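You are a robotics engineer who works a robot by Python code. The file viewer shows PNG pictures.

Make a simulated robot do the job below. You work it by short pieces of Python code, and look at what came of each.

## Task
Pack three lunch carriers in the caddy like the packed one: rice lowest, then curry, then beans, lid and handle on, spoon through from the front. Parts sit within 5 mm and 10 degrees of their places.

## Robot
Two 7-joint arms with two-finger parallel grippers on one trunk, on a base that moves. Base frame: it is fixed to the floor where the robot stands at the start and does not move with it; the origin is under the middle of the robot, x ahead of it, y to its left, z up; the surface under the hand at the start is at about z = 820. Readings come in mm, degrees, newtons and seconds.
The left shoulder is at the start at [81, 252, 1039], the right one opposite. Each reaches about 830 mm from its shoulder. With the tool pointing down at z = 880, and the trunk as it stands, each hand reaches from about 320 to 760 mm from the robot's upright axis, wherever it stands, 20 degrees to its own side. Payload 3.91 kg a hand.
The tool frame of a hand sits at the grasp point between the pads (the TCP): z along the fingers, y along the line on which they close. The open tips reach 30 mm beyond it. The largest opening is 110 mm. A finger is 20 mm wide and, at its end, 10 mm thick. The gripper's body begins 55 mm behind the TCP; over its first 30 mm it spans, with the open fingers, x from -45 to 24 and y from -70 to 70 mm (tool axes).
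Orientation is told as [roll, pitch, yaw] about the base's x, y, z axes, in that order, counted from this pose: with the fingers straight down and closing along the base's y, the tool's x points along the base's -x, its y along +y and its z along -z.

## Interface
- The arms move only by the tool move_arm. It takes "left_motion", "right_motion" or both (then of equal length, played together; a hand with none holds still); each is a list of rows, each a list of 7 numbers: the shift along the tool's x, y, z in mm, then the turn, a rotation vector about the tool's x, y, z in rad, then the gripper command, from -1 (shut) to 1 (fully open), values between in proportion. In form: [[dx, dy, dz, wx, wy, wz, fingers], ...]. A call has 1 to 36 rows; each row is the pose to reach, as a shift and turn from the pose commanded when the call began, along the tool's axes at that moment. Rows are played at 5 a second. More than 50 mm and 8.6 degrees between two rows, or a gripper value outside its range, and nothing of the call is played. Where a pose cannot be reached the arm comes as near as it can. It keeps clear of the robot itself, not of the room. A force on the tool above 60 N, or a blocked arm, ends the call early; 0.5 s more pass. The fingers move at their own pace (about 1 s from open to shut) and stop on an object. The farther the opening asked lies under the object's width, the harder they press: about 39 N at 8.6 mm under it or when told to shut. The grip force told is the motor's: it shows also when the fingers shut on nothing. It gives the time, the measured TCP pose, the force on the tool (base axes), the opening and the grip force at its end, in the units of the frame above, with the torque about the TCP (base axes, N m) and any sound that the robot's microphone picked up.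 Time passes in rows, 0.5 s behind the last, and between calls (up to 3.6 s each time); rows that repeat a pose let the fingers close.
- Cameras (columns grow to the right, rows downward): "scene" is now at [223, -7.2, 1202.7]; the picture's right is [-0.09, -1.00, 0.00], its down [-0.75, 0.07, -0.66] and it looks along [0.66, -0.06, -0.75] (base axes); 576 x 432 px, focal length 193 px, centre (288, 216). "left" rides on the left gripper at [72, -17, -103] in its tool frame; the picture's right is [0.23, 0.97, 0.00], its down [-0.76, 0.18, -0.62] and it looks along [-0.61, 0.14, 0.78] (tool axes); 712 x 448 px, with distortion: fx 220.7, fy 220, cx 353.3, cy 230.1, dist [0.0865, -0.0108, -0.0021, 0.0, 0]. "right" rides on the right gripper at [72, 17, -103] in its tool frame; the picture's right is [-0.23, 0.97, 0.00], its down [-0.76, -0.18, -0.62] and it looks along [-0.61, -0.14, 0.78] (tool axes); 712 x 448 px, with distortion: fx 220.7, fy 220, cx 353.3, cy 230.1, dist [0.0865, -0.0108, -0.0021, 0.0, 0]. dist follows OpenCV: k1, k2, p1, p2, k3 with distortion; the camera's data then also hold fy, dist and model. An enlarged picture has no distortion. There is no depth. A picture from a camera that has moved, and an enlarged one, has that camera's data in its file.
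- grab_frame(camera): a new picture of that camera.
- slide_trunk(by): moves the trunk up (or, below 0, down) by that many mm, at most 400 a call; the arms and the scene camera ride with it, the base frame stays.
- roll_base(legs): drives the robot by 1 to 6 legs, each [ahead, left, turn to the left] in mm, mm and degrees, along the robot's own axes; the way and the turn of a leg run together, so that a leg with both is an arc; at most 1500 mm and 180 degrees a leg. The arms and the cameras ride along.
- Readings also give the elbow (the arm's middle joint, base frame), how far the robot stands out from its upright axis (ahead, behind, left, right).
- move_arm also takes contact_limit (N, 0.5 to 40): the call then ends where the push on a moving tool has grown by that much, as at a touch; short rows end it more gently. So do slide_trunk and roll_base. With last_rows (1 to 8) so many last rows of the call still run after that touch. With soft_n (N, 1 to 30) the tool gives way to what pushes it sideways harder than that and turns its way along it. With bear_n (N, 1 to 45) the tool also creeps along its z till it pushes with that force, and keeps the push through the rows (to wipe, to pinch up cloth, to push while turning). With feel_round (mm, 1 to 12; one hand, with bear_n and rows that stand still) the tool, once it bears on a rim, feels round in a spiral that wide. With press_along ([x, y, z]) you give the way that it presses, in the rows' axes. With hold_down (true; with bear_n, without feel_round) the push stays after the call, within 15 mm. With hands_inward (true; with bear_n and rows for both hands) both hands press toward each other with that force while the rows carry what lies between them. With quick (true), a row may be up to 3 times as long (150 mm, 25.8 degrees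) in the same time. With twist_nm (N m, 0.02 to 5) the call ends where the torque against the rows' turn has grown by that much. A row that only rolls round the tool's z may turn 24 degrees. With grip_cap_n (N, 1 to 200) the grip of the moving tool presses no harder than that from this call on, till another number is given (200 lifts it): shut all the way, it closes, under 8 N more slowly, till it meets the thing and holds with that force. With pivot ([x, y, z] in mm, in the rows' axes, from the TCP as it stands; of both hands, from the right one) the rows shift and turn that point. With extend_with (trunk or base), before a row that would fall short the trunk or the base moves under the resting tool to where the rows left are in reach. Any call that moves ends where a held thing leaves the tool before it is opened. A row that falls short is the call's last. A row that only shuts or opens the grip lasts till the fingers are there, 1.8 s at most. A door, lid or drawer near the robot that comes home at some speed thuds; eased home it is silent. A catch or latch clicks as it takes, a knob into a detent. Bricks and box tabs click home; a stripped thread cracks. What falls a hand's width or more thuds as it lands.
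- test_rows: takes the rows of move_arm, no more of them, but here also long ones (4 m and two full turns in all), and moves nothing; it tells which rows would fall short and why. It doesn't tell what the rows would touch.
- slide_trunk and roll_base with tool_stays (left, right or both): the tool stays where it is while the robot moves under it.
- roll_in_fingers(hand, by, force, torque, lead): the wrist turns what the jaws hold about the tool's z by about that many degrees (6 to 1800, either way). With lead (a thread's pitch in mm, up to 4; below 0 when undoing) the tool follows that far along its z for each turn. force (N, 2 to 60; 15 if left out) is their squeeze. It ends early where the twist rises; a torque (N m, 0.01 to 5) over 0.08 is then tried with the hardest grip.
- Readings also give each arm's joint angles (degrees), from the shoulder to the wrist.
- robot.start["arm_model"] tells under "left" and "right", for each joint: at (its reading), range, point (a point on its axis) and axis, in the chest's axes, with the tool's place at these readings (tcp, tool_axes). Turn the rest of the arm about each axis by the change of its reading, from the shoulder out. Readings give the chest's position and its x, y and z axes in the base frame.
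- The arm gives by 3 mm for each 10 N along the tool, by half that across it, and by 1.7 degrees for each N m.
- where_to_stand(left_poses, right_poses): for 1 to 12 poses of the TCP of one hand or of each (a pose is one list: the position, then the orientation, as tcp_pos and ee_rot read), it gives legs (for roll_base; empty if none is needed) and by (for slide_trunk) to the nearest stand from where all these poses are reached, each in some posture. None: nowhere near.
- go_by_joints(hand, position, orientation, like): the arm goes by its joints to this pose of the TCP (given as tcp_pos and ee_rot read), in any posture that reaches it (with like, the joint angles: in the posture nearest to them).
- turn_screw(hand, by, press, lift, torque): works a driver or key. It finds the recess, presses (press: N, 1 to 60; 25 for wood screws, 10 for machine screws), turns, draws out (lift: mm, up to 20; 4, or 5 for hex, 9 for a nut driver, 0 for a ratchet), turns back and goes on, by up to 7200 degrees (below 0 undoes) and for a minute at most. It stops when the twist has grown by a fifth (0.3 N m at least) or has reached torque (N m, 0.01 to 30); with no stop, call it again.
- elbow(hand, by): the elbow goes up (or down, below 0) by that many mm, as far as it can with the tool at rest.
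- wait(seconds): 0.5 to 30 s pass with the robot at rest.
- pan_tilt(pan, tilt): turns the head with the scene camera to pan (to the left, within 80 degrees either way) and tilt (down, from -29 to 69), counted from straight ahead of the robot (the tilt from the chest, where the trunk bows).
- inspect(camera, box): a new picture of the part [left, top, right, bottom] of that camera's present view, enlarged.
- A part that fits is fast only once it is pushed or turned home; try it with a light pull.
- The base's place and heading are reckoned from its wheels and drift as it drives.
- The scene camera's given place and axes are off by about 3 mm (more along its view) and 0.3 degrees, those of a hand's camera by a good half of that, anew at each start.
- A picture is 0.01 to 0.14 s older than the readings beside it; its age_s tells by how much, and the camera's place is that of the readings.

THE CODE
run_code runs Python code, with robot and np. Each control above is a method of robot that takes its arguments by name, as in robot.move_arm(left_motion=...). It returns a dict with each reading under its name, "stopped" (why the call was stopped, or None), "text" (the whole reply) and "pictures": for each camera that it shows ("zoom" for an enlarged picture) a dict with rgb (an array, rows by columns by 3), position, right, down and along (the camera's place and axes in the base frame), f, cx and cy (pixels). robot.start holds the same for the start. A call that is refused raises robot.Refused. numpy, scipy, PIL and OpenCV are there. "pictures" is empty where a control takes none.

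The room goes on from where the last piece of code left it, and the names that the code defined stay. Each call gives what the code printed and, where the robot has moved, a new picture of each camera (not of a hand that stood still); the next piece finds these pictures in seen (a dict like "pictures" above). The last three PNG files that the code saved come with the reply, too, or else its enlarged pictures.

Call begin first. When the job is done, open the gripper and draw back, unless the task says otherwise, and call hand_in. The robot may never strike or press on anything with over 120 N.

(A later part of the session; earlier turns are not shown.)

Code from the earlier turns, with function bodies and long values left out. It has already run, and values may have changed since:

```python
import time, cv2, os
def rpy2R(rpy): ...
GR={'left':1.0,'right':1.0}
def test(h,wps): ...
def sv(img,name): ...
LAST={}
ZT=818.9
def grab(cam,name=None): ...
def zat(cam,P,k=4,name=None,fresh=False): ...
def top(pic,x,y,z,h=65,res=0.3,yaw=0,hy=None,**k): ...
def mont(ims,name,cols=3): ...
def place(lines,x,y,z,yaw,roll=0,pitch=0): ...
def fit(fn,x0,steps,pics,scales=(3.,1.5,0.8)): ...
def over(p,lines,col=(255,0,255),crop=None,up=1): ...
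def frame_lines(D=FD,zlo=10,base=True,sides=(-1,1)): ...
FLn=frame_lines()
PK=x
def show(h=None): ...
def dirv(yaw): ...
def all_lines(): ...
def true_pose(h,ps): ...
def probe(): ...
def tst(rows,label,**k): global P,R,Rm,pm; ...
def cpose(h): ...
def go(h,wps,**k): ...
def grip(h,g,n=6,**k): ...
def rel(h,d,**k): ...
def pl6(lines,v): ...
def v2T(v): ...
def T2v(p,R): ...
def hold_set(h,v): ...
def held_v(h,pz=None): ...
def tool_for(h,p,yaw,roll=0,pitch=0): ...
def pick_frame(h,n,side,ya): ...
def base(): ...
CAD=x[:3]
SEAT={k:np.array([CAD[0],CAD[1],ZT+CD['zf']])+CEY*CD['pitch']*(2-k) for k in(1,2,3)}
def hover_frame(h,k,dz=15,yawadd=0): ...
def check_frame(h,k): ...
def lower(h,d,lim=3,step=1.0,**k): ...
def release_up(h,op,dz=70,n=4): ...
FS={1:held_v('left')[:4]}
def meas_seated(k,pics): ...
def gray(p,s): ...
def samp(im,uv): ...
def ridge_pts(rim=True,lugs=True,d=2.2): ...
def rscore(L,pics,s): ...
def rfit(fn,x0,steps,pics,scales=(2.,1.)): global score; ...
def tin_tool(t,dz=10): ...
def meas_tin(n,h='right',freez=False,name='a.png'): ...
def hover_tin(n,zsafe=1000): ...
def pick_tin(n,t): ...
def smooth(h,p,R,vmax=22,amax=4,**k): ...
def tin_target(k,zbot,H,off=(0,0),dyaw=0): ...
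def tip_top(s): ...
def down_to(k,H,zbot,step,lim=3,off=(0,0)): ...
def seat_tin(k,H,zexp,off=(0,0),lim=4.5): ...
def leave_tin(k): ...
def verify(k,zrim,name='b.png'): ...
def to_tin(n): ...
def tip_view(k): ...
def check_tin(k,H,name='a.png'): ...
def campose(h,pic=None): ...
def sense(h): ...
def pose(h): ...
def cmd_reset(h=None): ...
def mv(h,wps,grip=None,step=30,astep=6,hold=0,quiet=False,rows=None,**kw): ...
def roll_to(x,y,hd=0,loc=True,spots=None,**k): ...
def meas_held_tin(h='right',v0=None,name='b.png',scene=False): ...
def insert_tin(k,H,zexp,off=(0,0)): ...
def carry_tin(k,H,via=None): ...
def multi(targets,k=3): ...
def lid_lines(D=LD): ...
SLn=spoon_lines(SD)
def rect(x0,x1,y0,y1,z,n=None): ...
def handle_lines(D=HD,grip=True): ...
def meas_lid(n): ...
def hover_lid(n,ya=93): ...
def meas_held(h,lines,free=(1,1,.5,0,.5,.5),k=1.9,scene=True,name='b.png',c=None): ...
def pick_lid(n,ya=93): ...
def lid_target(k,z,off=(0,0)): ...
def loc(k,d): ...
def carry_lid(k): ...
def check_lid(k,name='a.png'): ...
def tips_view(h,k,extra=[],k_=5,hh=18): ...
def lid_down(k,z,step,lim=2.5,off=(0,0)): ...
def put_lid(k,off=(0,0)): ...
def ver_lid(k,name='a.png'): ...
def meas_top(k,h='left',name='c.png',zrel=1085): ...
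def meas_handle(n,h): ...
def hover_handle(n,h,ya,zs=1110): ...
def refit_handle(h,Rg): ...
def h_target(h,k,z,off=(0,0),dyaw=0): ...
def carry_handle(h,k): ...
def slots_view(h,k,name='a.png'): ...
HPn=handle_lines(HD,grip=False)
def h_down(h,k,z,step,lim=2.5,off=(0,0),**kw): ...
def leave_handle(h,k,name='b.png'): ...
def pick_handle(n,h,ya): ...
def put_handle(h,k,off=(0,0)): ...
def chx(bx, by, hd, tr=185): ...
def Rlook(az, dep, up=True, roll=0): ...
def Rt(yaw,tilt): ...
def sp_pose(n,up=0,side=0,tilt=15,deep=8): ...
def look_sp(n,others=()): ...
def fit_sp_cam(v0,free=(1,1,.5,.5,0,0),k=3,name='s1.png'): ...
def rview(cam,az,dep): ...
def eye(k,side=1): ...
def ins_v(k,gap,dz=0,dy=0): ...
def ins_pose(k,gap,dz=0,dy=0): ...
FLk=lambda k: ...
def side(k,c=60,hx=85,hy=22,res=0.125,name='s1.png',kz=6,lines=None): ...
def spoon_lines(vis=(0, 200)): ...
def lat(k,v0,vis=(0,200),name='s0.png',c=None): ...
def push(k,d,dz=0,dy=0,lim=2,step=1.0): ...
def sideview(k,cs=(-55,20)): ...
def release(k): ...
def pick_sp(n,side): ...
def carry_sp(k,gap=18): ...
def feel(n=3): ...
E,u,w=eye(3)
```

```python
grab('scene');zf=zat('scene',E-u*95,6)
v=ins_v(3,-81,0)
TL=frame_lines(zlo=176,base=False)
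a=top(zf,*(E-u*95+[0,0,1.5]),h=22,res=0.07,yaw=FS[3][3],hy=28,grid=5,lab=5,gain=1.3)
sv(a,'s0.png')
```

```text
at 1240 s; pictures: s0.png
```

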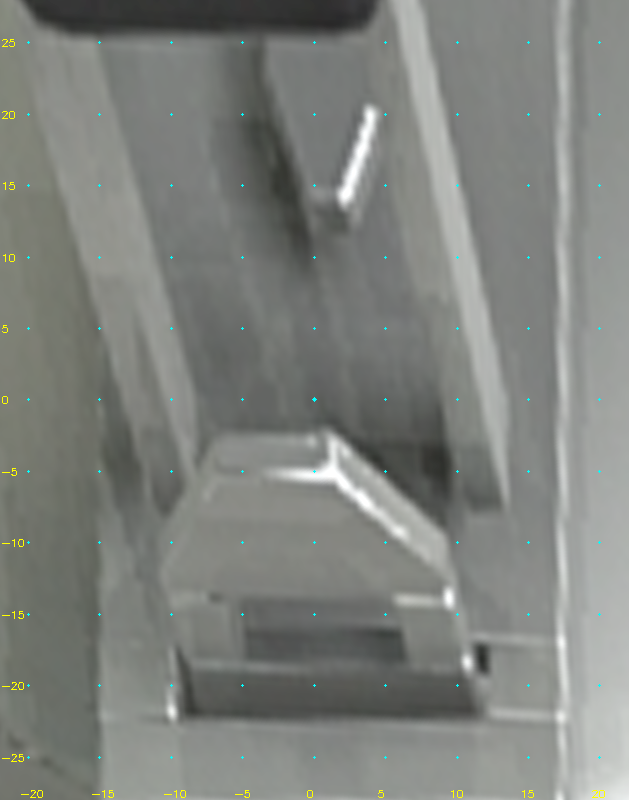

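```python
r=push(3,36,dz=0.0,dy=0.0,step=1.0,lim=1.8) if False else push(3,35.5,step=1.0,lim=1.8)
feel()
sideview(3,(15,))
grab('scene');zf=zat('scene',E-u*60+[0,0,5],6);sv(cv2.resize(zf['rgb'],None,fx=2,fy=2,interpolation=cv2.INTER_CUBIC),'s0.png')
```

```text
left p [ 857.3 -269.2 1037.9] r [  -0.1   15.  -176.7] F [-0.6  0.6 -0.7] T [0.03, 0.02, -0.03] op 28.1 gf 34.3 elb [ 641.  -16. 1220.] q [ 101   41  -88   89 -106   84   66] STOP:stopped in row 31 (left hand): the force on the tool changed by as much as was asked; the comma
F [-0.01  0.53 -0.05] T [0.007, 0.0, -0.033]
at 1248 s; pictures: scene, left, s1.png, s0.png
```

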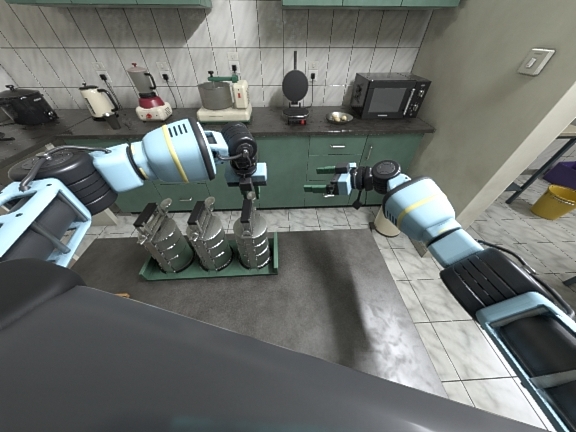

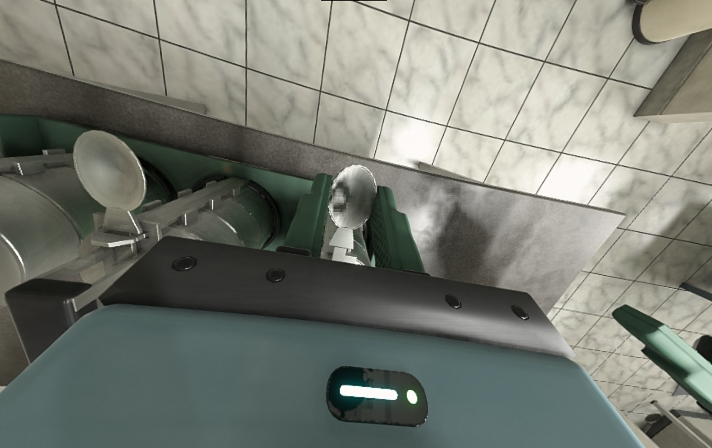

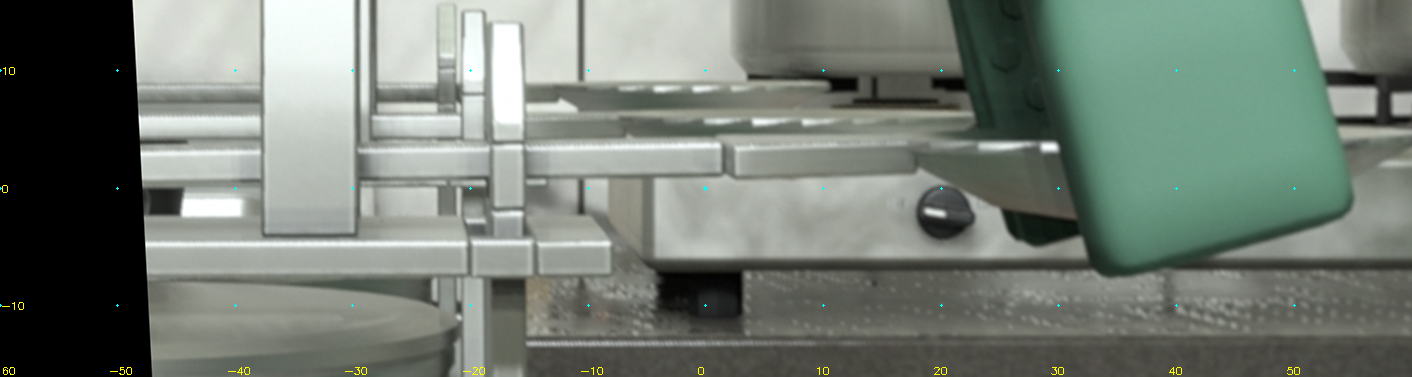

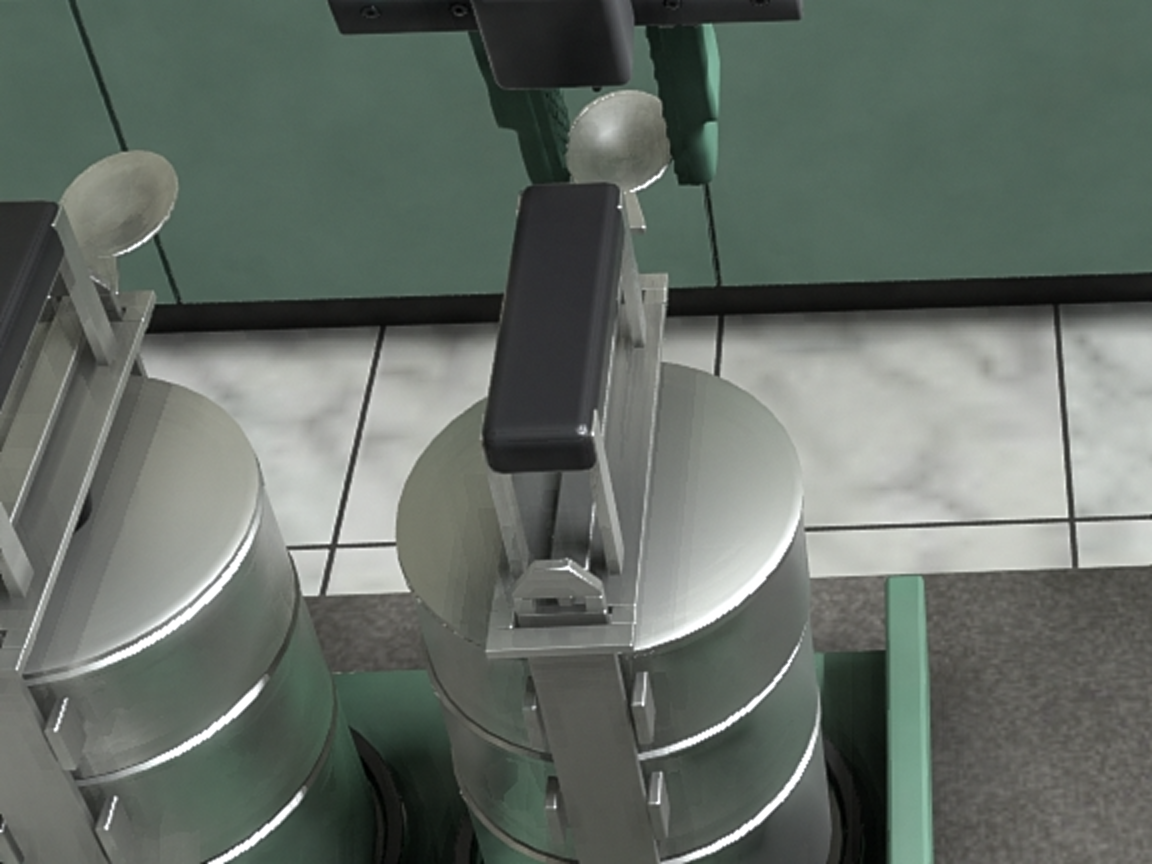

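```python
print(r['stopped'])
grab('scene');zf=zat('scene',E-u*105,6)
a=top(zf,*(E-u*105+[0,0,1.5]),h=22,res=0.07,yaw=FS[3][3],hy=22,grid=5,lab=5,gain=1.3)
grab('left');zl=zat('left',E+u*10,5)
b=top(zl,*(E+u*10+[0,0,2.0]),h=22,res=0.07,yaw=FS[3][3],hy=22,grid=5,lab=5)
mont([a,b],'s0.png',2)
```

```text
stopped in row 31 (left hand): the force on the tool changed by as much as was asked; the commanded pose now lies on the row's line, as far along as the tool got
at 1248 s; pictures: s0.png
```

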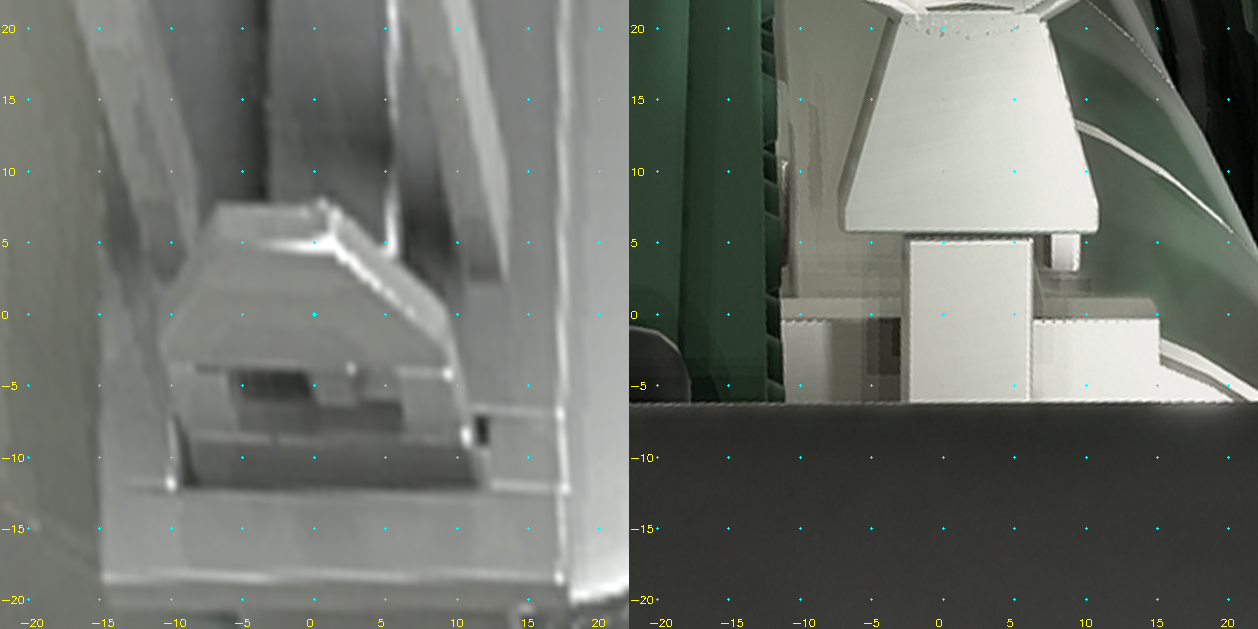

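```python
r=push(3,13.5,dz=-0.4,dy=0.9,step=0.6,lim=2)
feel()
sideview(3,(15,))
grab('scene');zf=zat('scene',E-u*105,6)
a=top(zf,*(E-u*110+[0,0,1.5]),h=22,res=0.07,yaw=FS[3][3],hy=22,grid=5,lab=5,gain=1.3)
grab('left');zl=zat('left',E+u*5,5)
b=top(zl,*(E+u*5+[0,0,2.0]),h=22,res=0.07,yaw=FS[3][3],hy=22,grid=5,lab=5)
mont([a,b],'s0.png',2)
```

```text
left p [ 843.5 -268.8 1038. ] r [  -0.1   15.  -176.7] F [ 0.2  0.1 -0.3] T [0.01, -0.02, -0.01] op 28.1 gf 34.3 elb [ 633.   -8. 1220.] q [ 101   43  -88   92 -106   85   68] 
F [-0.1  -0.01 -0.19] T [0.0, -0.01, 0.023]
at 1255 s; pictures: scene, left, s1.png, s0.png
```

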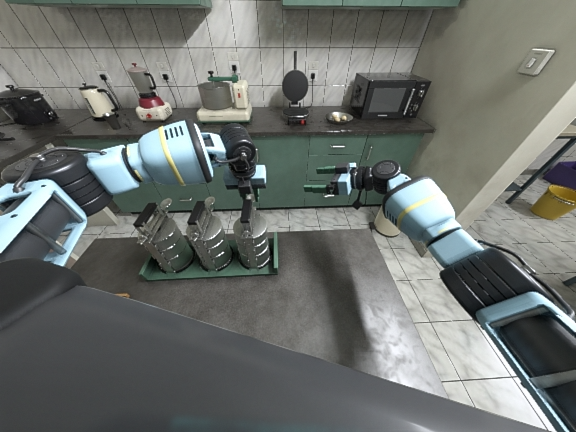

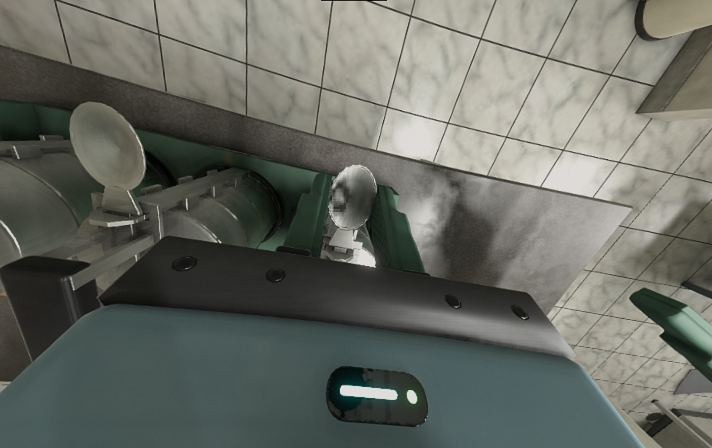

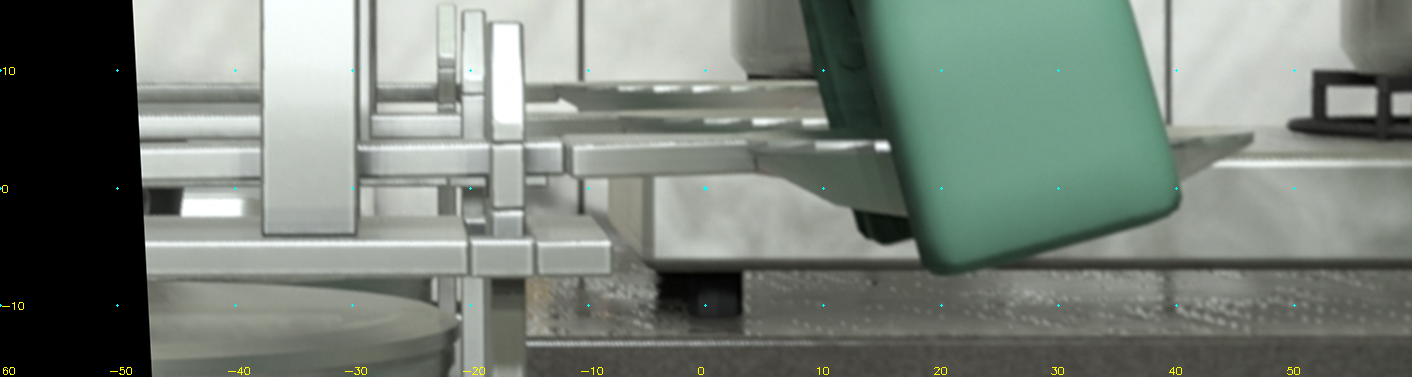

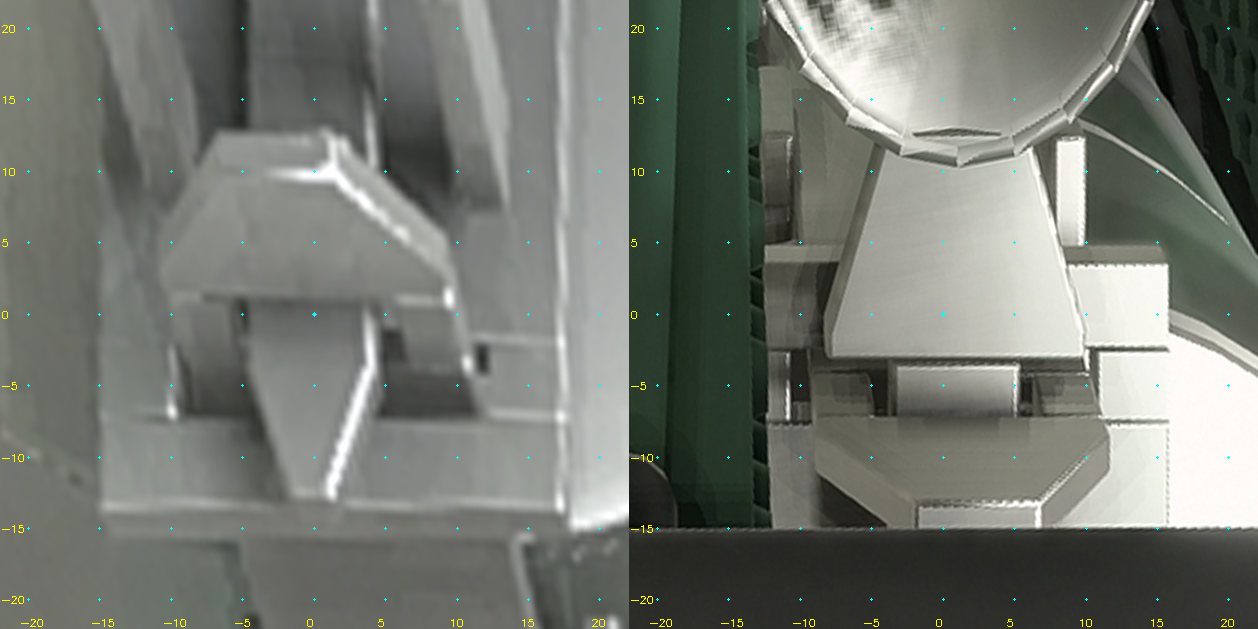

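```python
r=push(3,3.3,dz=-0.6,dy=-0.2,step=0.4,lim=1.5)
feel(2)
sideview(3,(15,))
```

```text
left p [ 841.  -267.9 1037.2] r [  -0.    15.  -176.7] F [-0.8  0.7  0.5] T [0.01, 0.01, 0.04] op 28.1 gf 34.0 elb [ 633.   -6. 1219.] q [ 101   43  -88   93 -106   85   69] 
F [-0.3   0.06 -0.12] T [0.015, -0.035, -0.025]
at 1258 s; pictures: scene, left, s1.png
```

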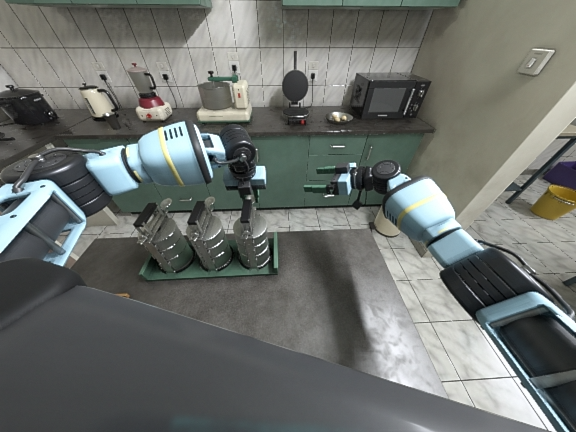

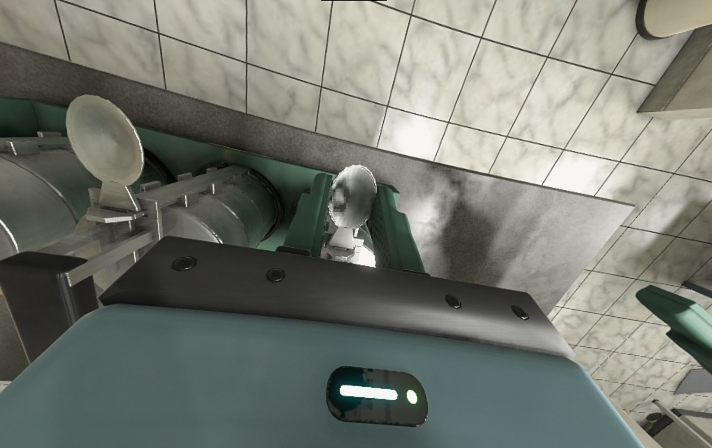

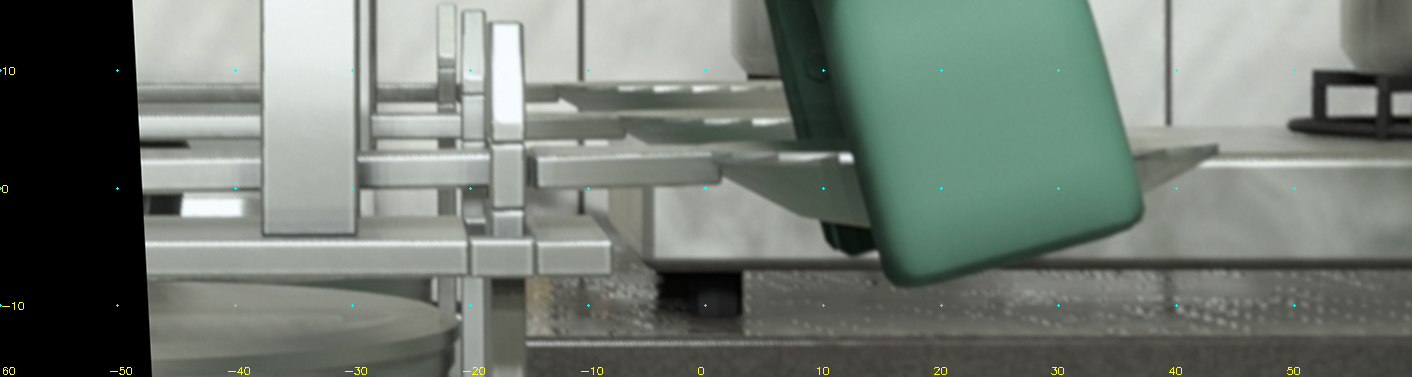

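```python
release(3)
sideview(3,(15,))
grab('scene');zf=zat('scene',[750,-137,960],3.2);sv(cv2.resize(zf['rgb'],None,fx=2,fy=2,interpolation=cv2.INTER_CUBIC),'s0.png')
```

```text
left p [ 840.6 -267.8 1037.3] r [  -0.1   15.1 -176.7] F [-0.5  0.4 -1. ] T [-0.01, 0.01, 0.02] op 45.7 gf 0.0 elb [ 633.   -6. 1219.] q [ 101   43  -88   93 -106   85   69] 
left p [ 847.4 -268.3 1065.8] r [  -0.    15.1 -176.7] F [ 0.3 -0.6  0.3] T [-0.03, 0.0, -0.02] op 45.7 gf 0.1 elb [ 636.   -7. 1232.] q [ 103   42  -86   91 -104   88   67] 
left p [ 855.7 -267.3 1146.9] r [  -0.    15.1 -176.8] F [0.8 0.9 0.8] T [0.01, 0.01, 0.04] op 45.7 gf 0.1 elb [ 640.  -19. 1268.] q [ 110   40  -83   86 -100   95   63]
at 1263 s; pictures: scene, left, s1.png, s0.png
```

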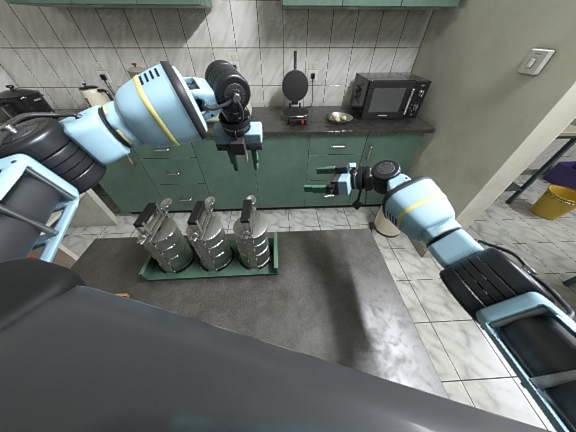

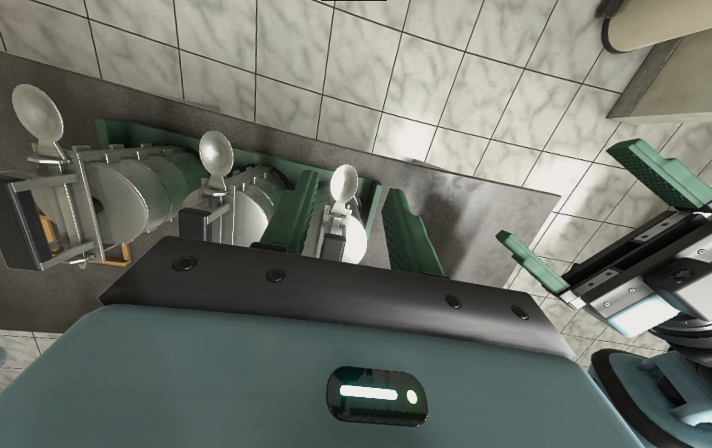

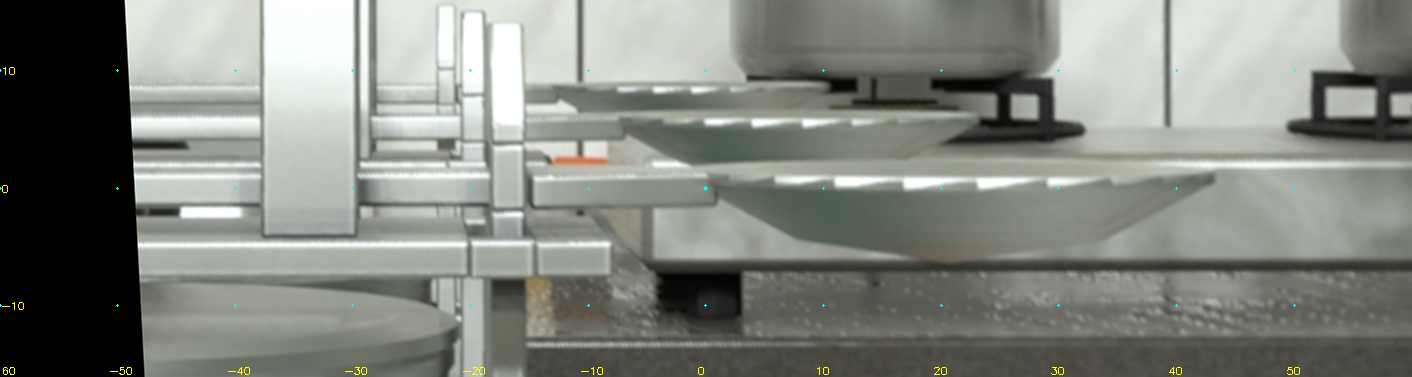

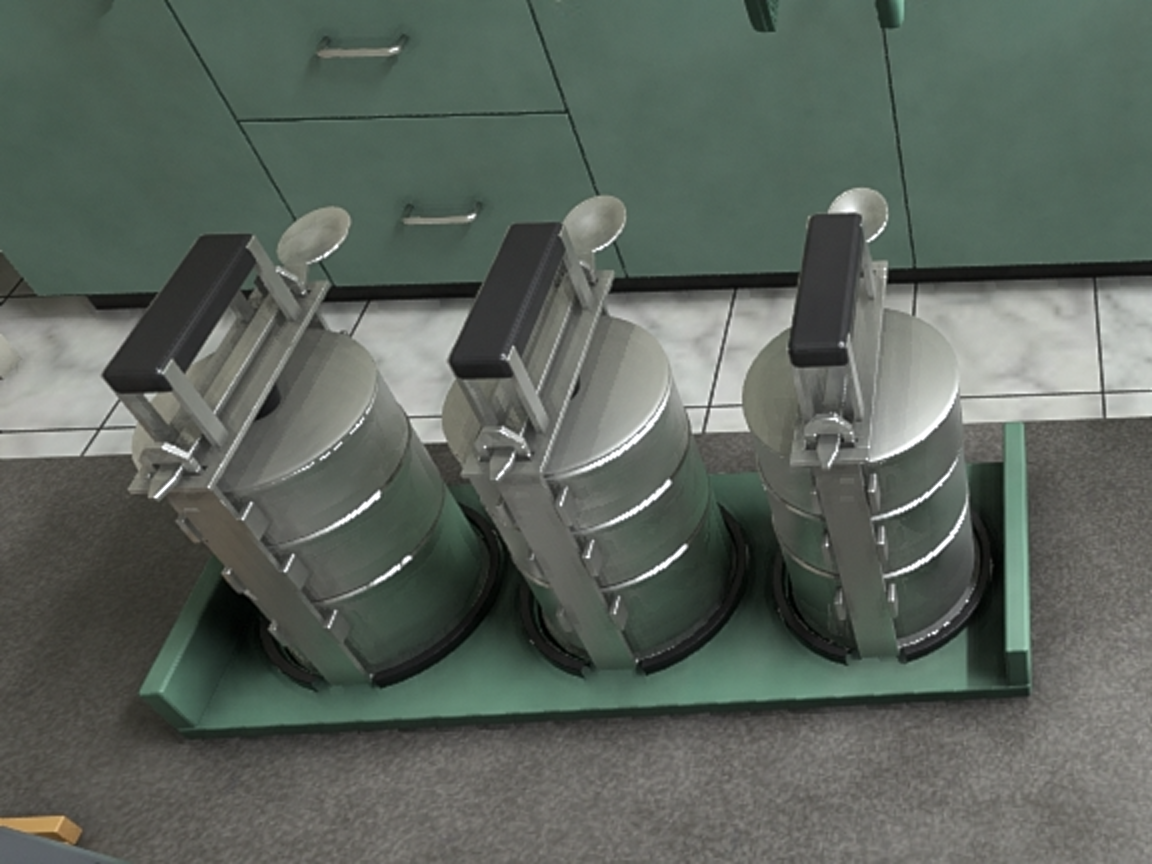

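```python
go('right',[([800,-600,1100],Rlook(50,30,False)),([600,-720,1150],Rlook(35,65,False)),([520,-720,1170],[0,0,25])])
GR['left']=1.0
smooth('left',[770,-137,1190],rpy2R([0,0,183]))
a=grab('left');z=zat('left',[770,-137,1012],1.7)
L=[]
for k in (1,2,3):
    L+=pl6(SLn,ins_v(k,-126.5,-1.3))+place(frame_lines(zlo=176,base=False),SEAT[k][0],SEAT[k][1],SEAT[k][2],CAD[2])
sv(over(z,L,up=2),'f1.png')
smooth('left',[660,60,1190],rpy2R([0,10,183]) if False else Rt(3,15))
print(test('left',[([520,60,1170],Rt(3,15))]))
```

```text
right p [ 522.5 -718.8 1170.6] r [ 0.  -0.1 25. ] F [ 0.  -0.1  0.6] T [-0.01, -0.01, -0.01] op 102.1 gf 0.0 elb [ 321. -931. 1260.] q [ 110   58  -73  122  105 -107   27] 
left p [ 769.  -137.  1190.6] r [  -0.1   -0.  -176.8] F [0.5 0.3 0.5] T [0.0, -0.01, 0.0] op 110.2 gf 0.0 elb [ 579.   80. 1280.] q [117  60 -82  98 -80 108  58] 
left p [ 658.7   59.4 1189.9] r [   0.1   14.9 -177. ] F [ 0.  -1.2 -0.3] T [0.02, 0.0, 0.0] op 110.2 gf 0.0 elb [ 376.  192. 1229.] q [121 102 -77 120 -86 105  36] 
every row is in reach
at 1273 s; pictures: scene, right, left, f1.png
```

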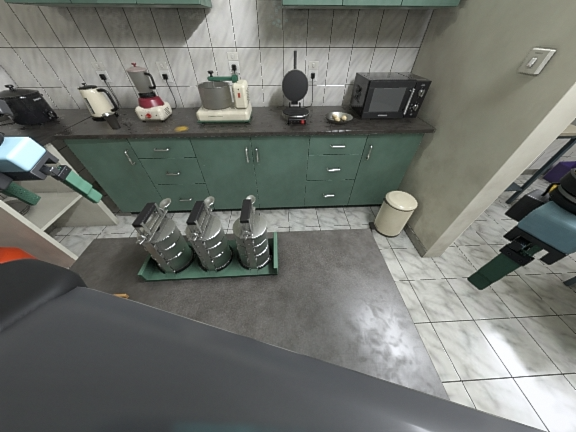

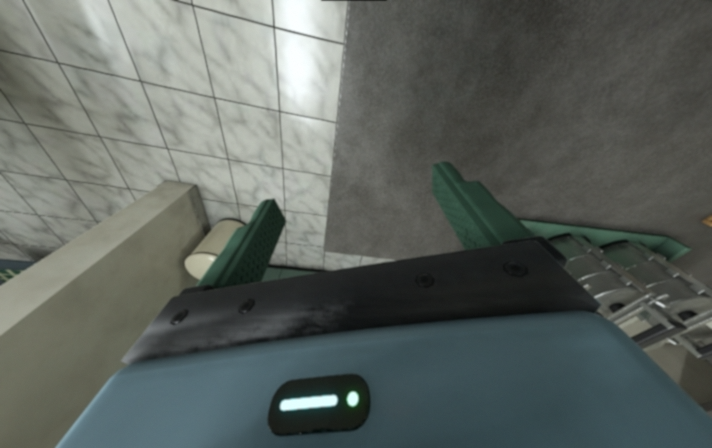

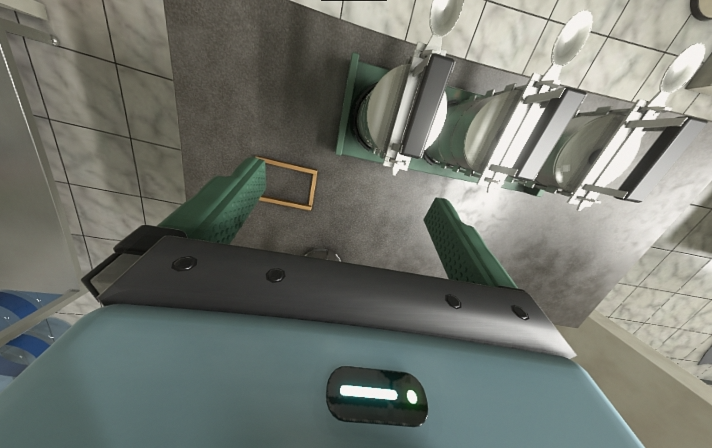

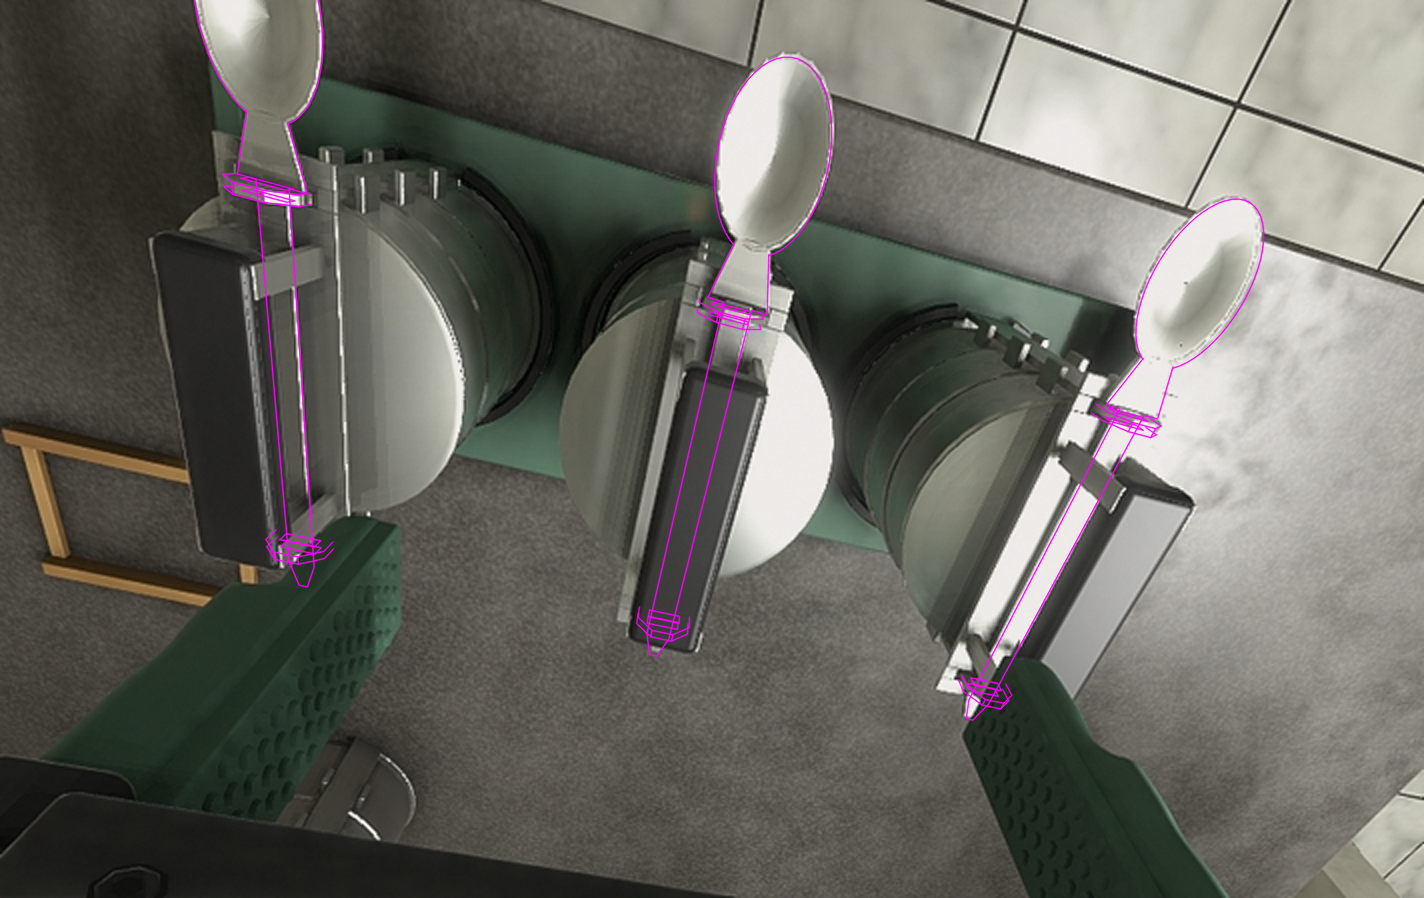

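```python
roll_to(90,-335,-15,loc=False)
robot.pan_tilt(pan=0,tilt=40);LAST.clear()
roll_to(60,-170,0,spots=((640,-260),(560,-60),(500,-130),(510,-290),(660,-430)))
show()
grab('scene')
z=zat('scene',[400,40,960],3.0)
u0=np.r_[dirv(PK[-1] if len(PK)==3 else PK[3])[:2],0];print(PK)
```

```text
rolled [89.7, -338.2, -14.8] None [] chest [99.2, -339.1, 1235.8]
rolled [43.6, -174.6, -0.7] None [] chest [48.9, -174.6, 1235.8]
reloc n [42, 38, 64, 88, 62] shift [-1.66  1.73] rot -0.07 res 0.10 base [  43.25 -170.95] -0.8
left p [ 342.6  351.4 1190.3] r [   0.3   14.9 -162.6] F [ 0.6  0.5 -0.7] T [-0.02, 0.04, 0.0] op 110.2 gf 0.1 elb [  36.  413. 1226.] q [121 102 -77 120 -87 105  36] 
right p [ 402.2 -436.  1171.8] r [ 0.1  0.1 39.5] F [ 0.5 -0.3  0.1] T [-0.05, 0.01, 0.0] op 102.1 gf 0.0 elb [ 259. -689. 1265.] q [ 112   58  -74  122  106 -107   27] 
[380.59  43.32 -18.17]
at 1279 s; pictures: scene, right, left, 2047_zoom.png, 2048_zoom.png, 2052_zoom.png
```

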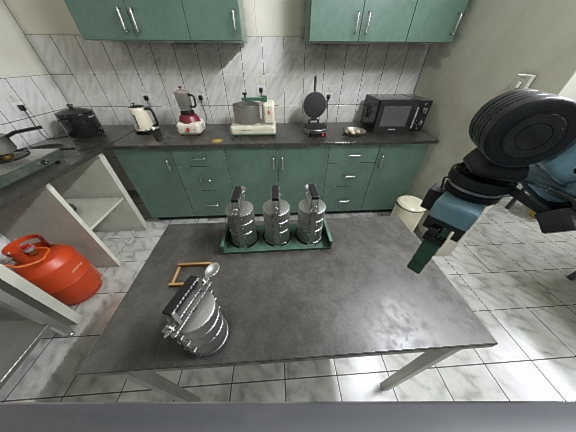

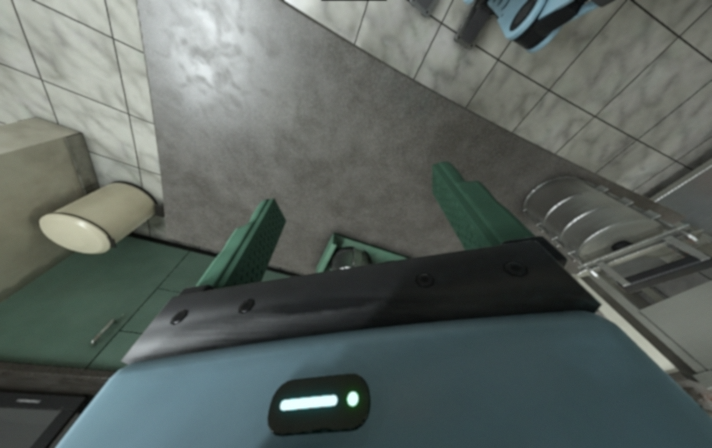

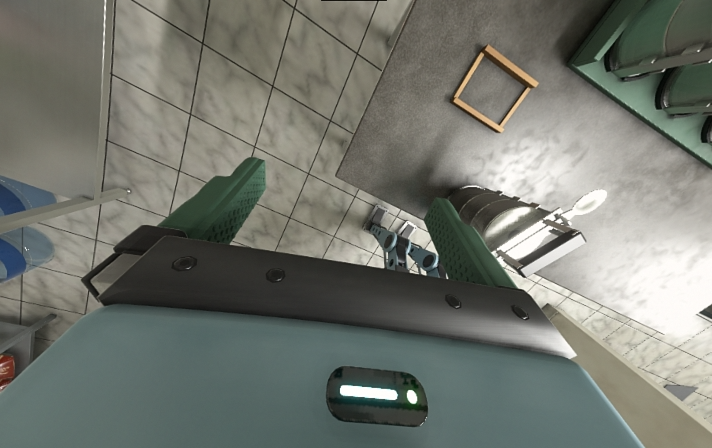

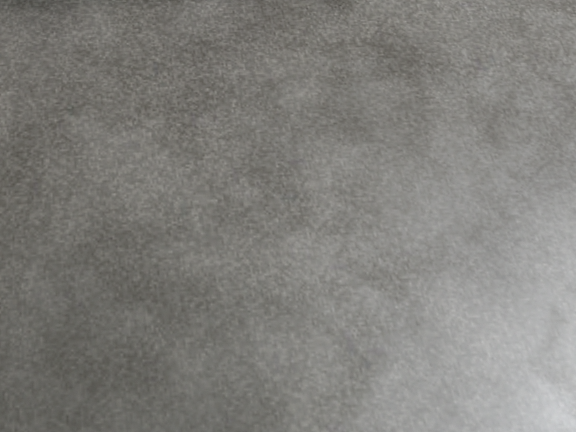

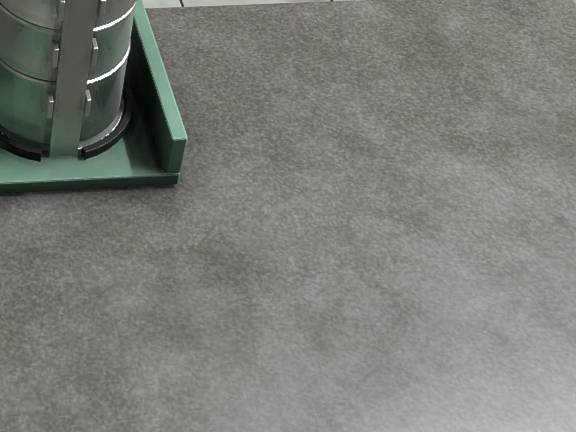

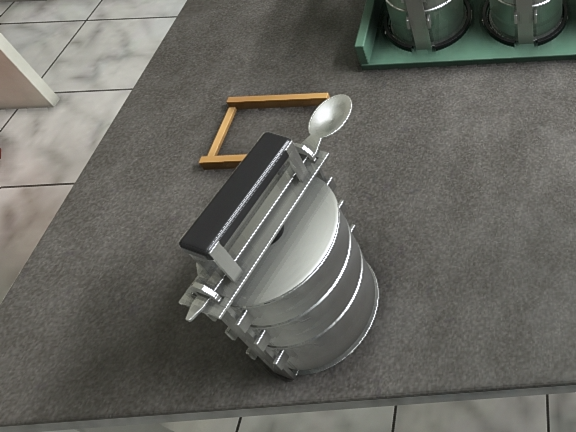

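```python
grab('scene');grab('left')
def check(name,c,z0,yaw,pics):
    vf,s1=fit(lambda v:pl6(FLn,v),[c[0],c[1],z0,yaw,0,0],[1,1,0,.7,0,0],pics,(2,1.2,.8))
    u=np.r_[dirv(vf[3])[:2],0];w=np.array([-u[1],u[0],0])
    s0=np.r_[vf[:3]+u*55.2+[0,0,180.2],vf[3]+180,0,0]
    vs,s2=fit(lambda v:pl6(SLn,v),s0,[1,1,0,.5,0,0],pics,(2,1.2,.8))
    vh,s3=fit(lambda v:pl6(HPn,v),np.r_[vf[:2],z0+172.5,vf[3],0,0],[1,1,0,.5,0,0],pics,(1.5,.8))
    d=vs[:3]-s0[:3];e=vh[:3]-vf[:3]
    print(name,'frame off',(vf[:2]-c[:2]).round(1),'yaw %.1f'%(vf[3]-yaw),'| spoon gap %.1f side %.1f yaw %.1f'%(d@u,d@w,vs[3]-s0[3]),'| handle %.1f %.1f yaw %.1f'%(e@u,e@w,vh[3]-vf[3]))
    return over(pics[0],pl6(SLn,vs)+pl6(HPn,vh))
ims=[]
zp=zat('scene',[PK[0]+10,PK[1],960],4.0);zl=zat('left',[PK[0]+20,PK[1],985],3.5)
ims.append(check('sample',np.array(PK[:2]),ZT,PK[2],[zp,zl]))
for k in (1,2,3):
    zk=zat('scene',SEAT[k]+[10,0,125],5.5)
    ims.append(check('seat %d'%k,SEAT[k],SEAT[k][2],CAD[2],[zk]))
mont(ims,'f2.png',2)
sv(cv2.resize(zl['rgb'],None,fx=1.7,fy=1.7,interpolation=cv2.INTER_CUBIC),'f3.png')
```

```text
sample frame off [0.4 0.1] yaw 0.8 | spoon gap 1.0 side -0.8 yaw -0.0 | handle -0.8 -0.6 yaw -0.1
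seat 1 frame off [ 0.3 -0. ] yaw -0.2 | spoon gap -0.2 side -2.3 yaw -0.7 | handle 0.7 -1.3 yaw -0.5
seat 2 frame off [ 1.5 -0.2] yaw -0.6 | spoon gap 1.1 side -1.5 yaw -0.1 | handle -0.1 -1.2 yaw -1.3
seat 3 frame off [ 1.4 -1. ] yaw 0.1 | spoon gap 0.4 side -0.3 yaw -0.4 | handle -0.8 0.3 yaw 0.0
at 1279 s; pictures: f2.png, f3.png
```

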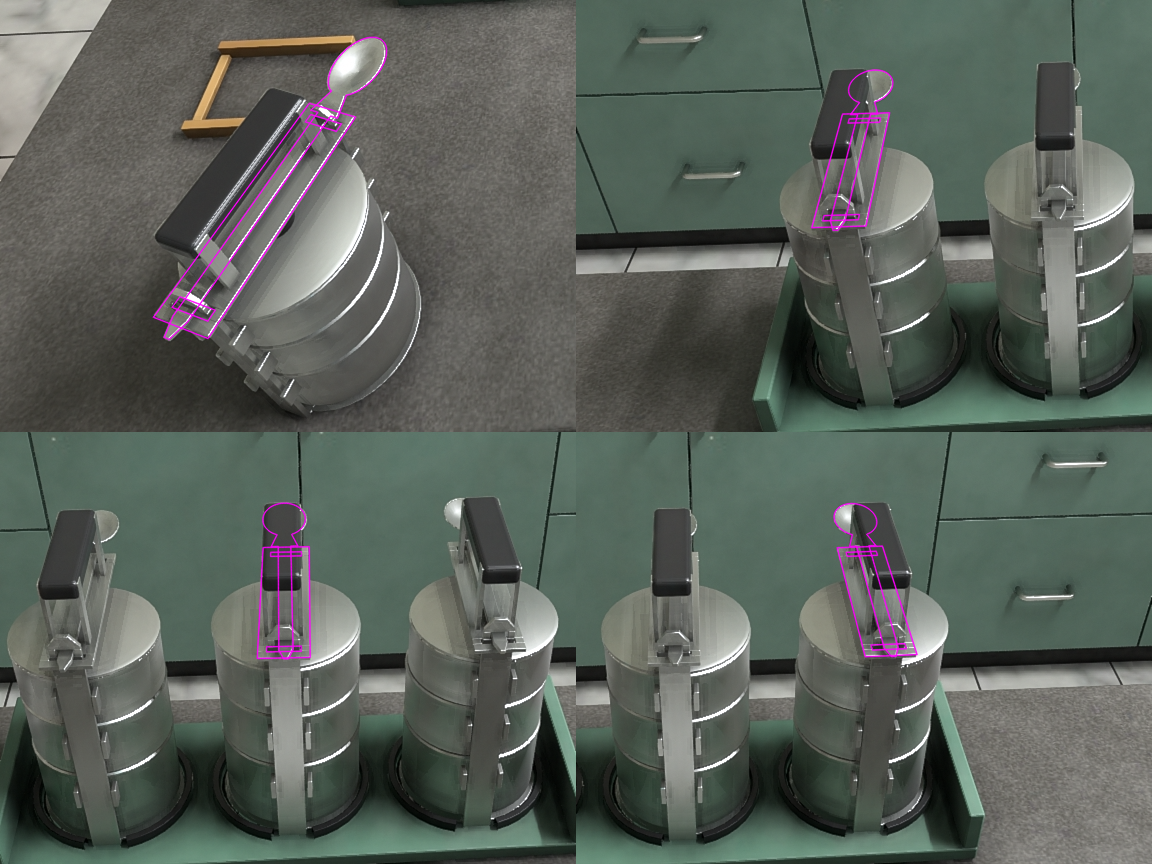

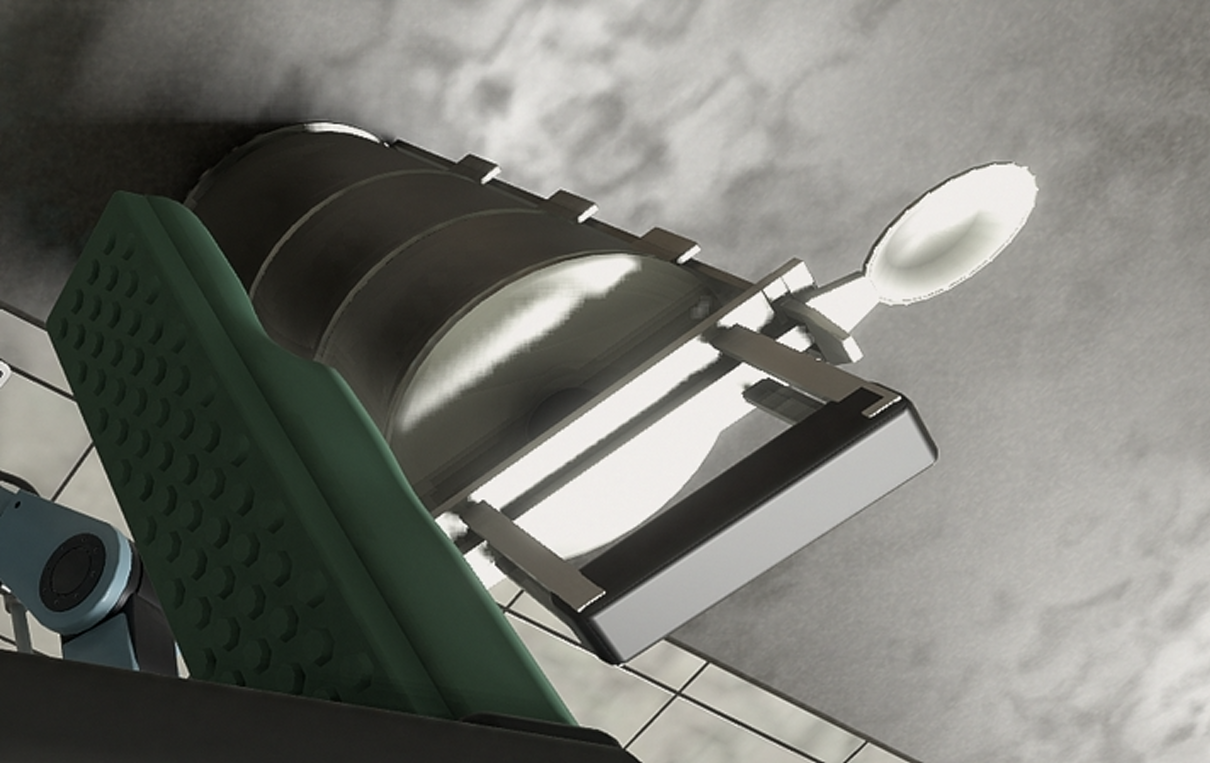

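Request:
hand_in()

```text
Handed in.
```

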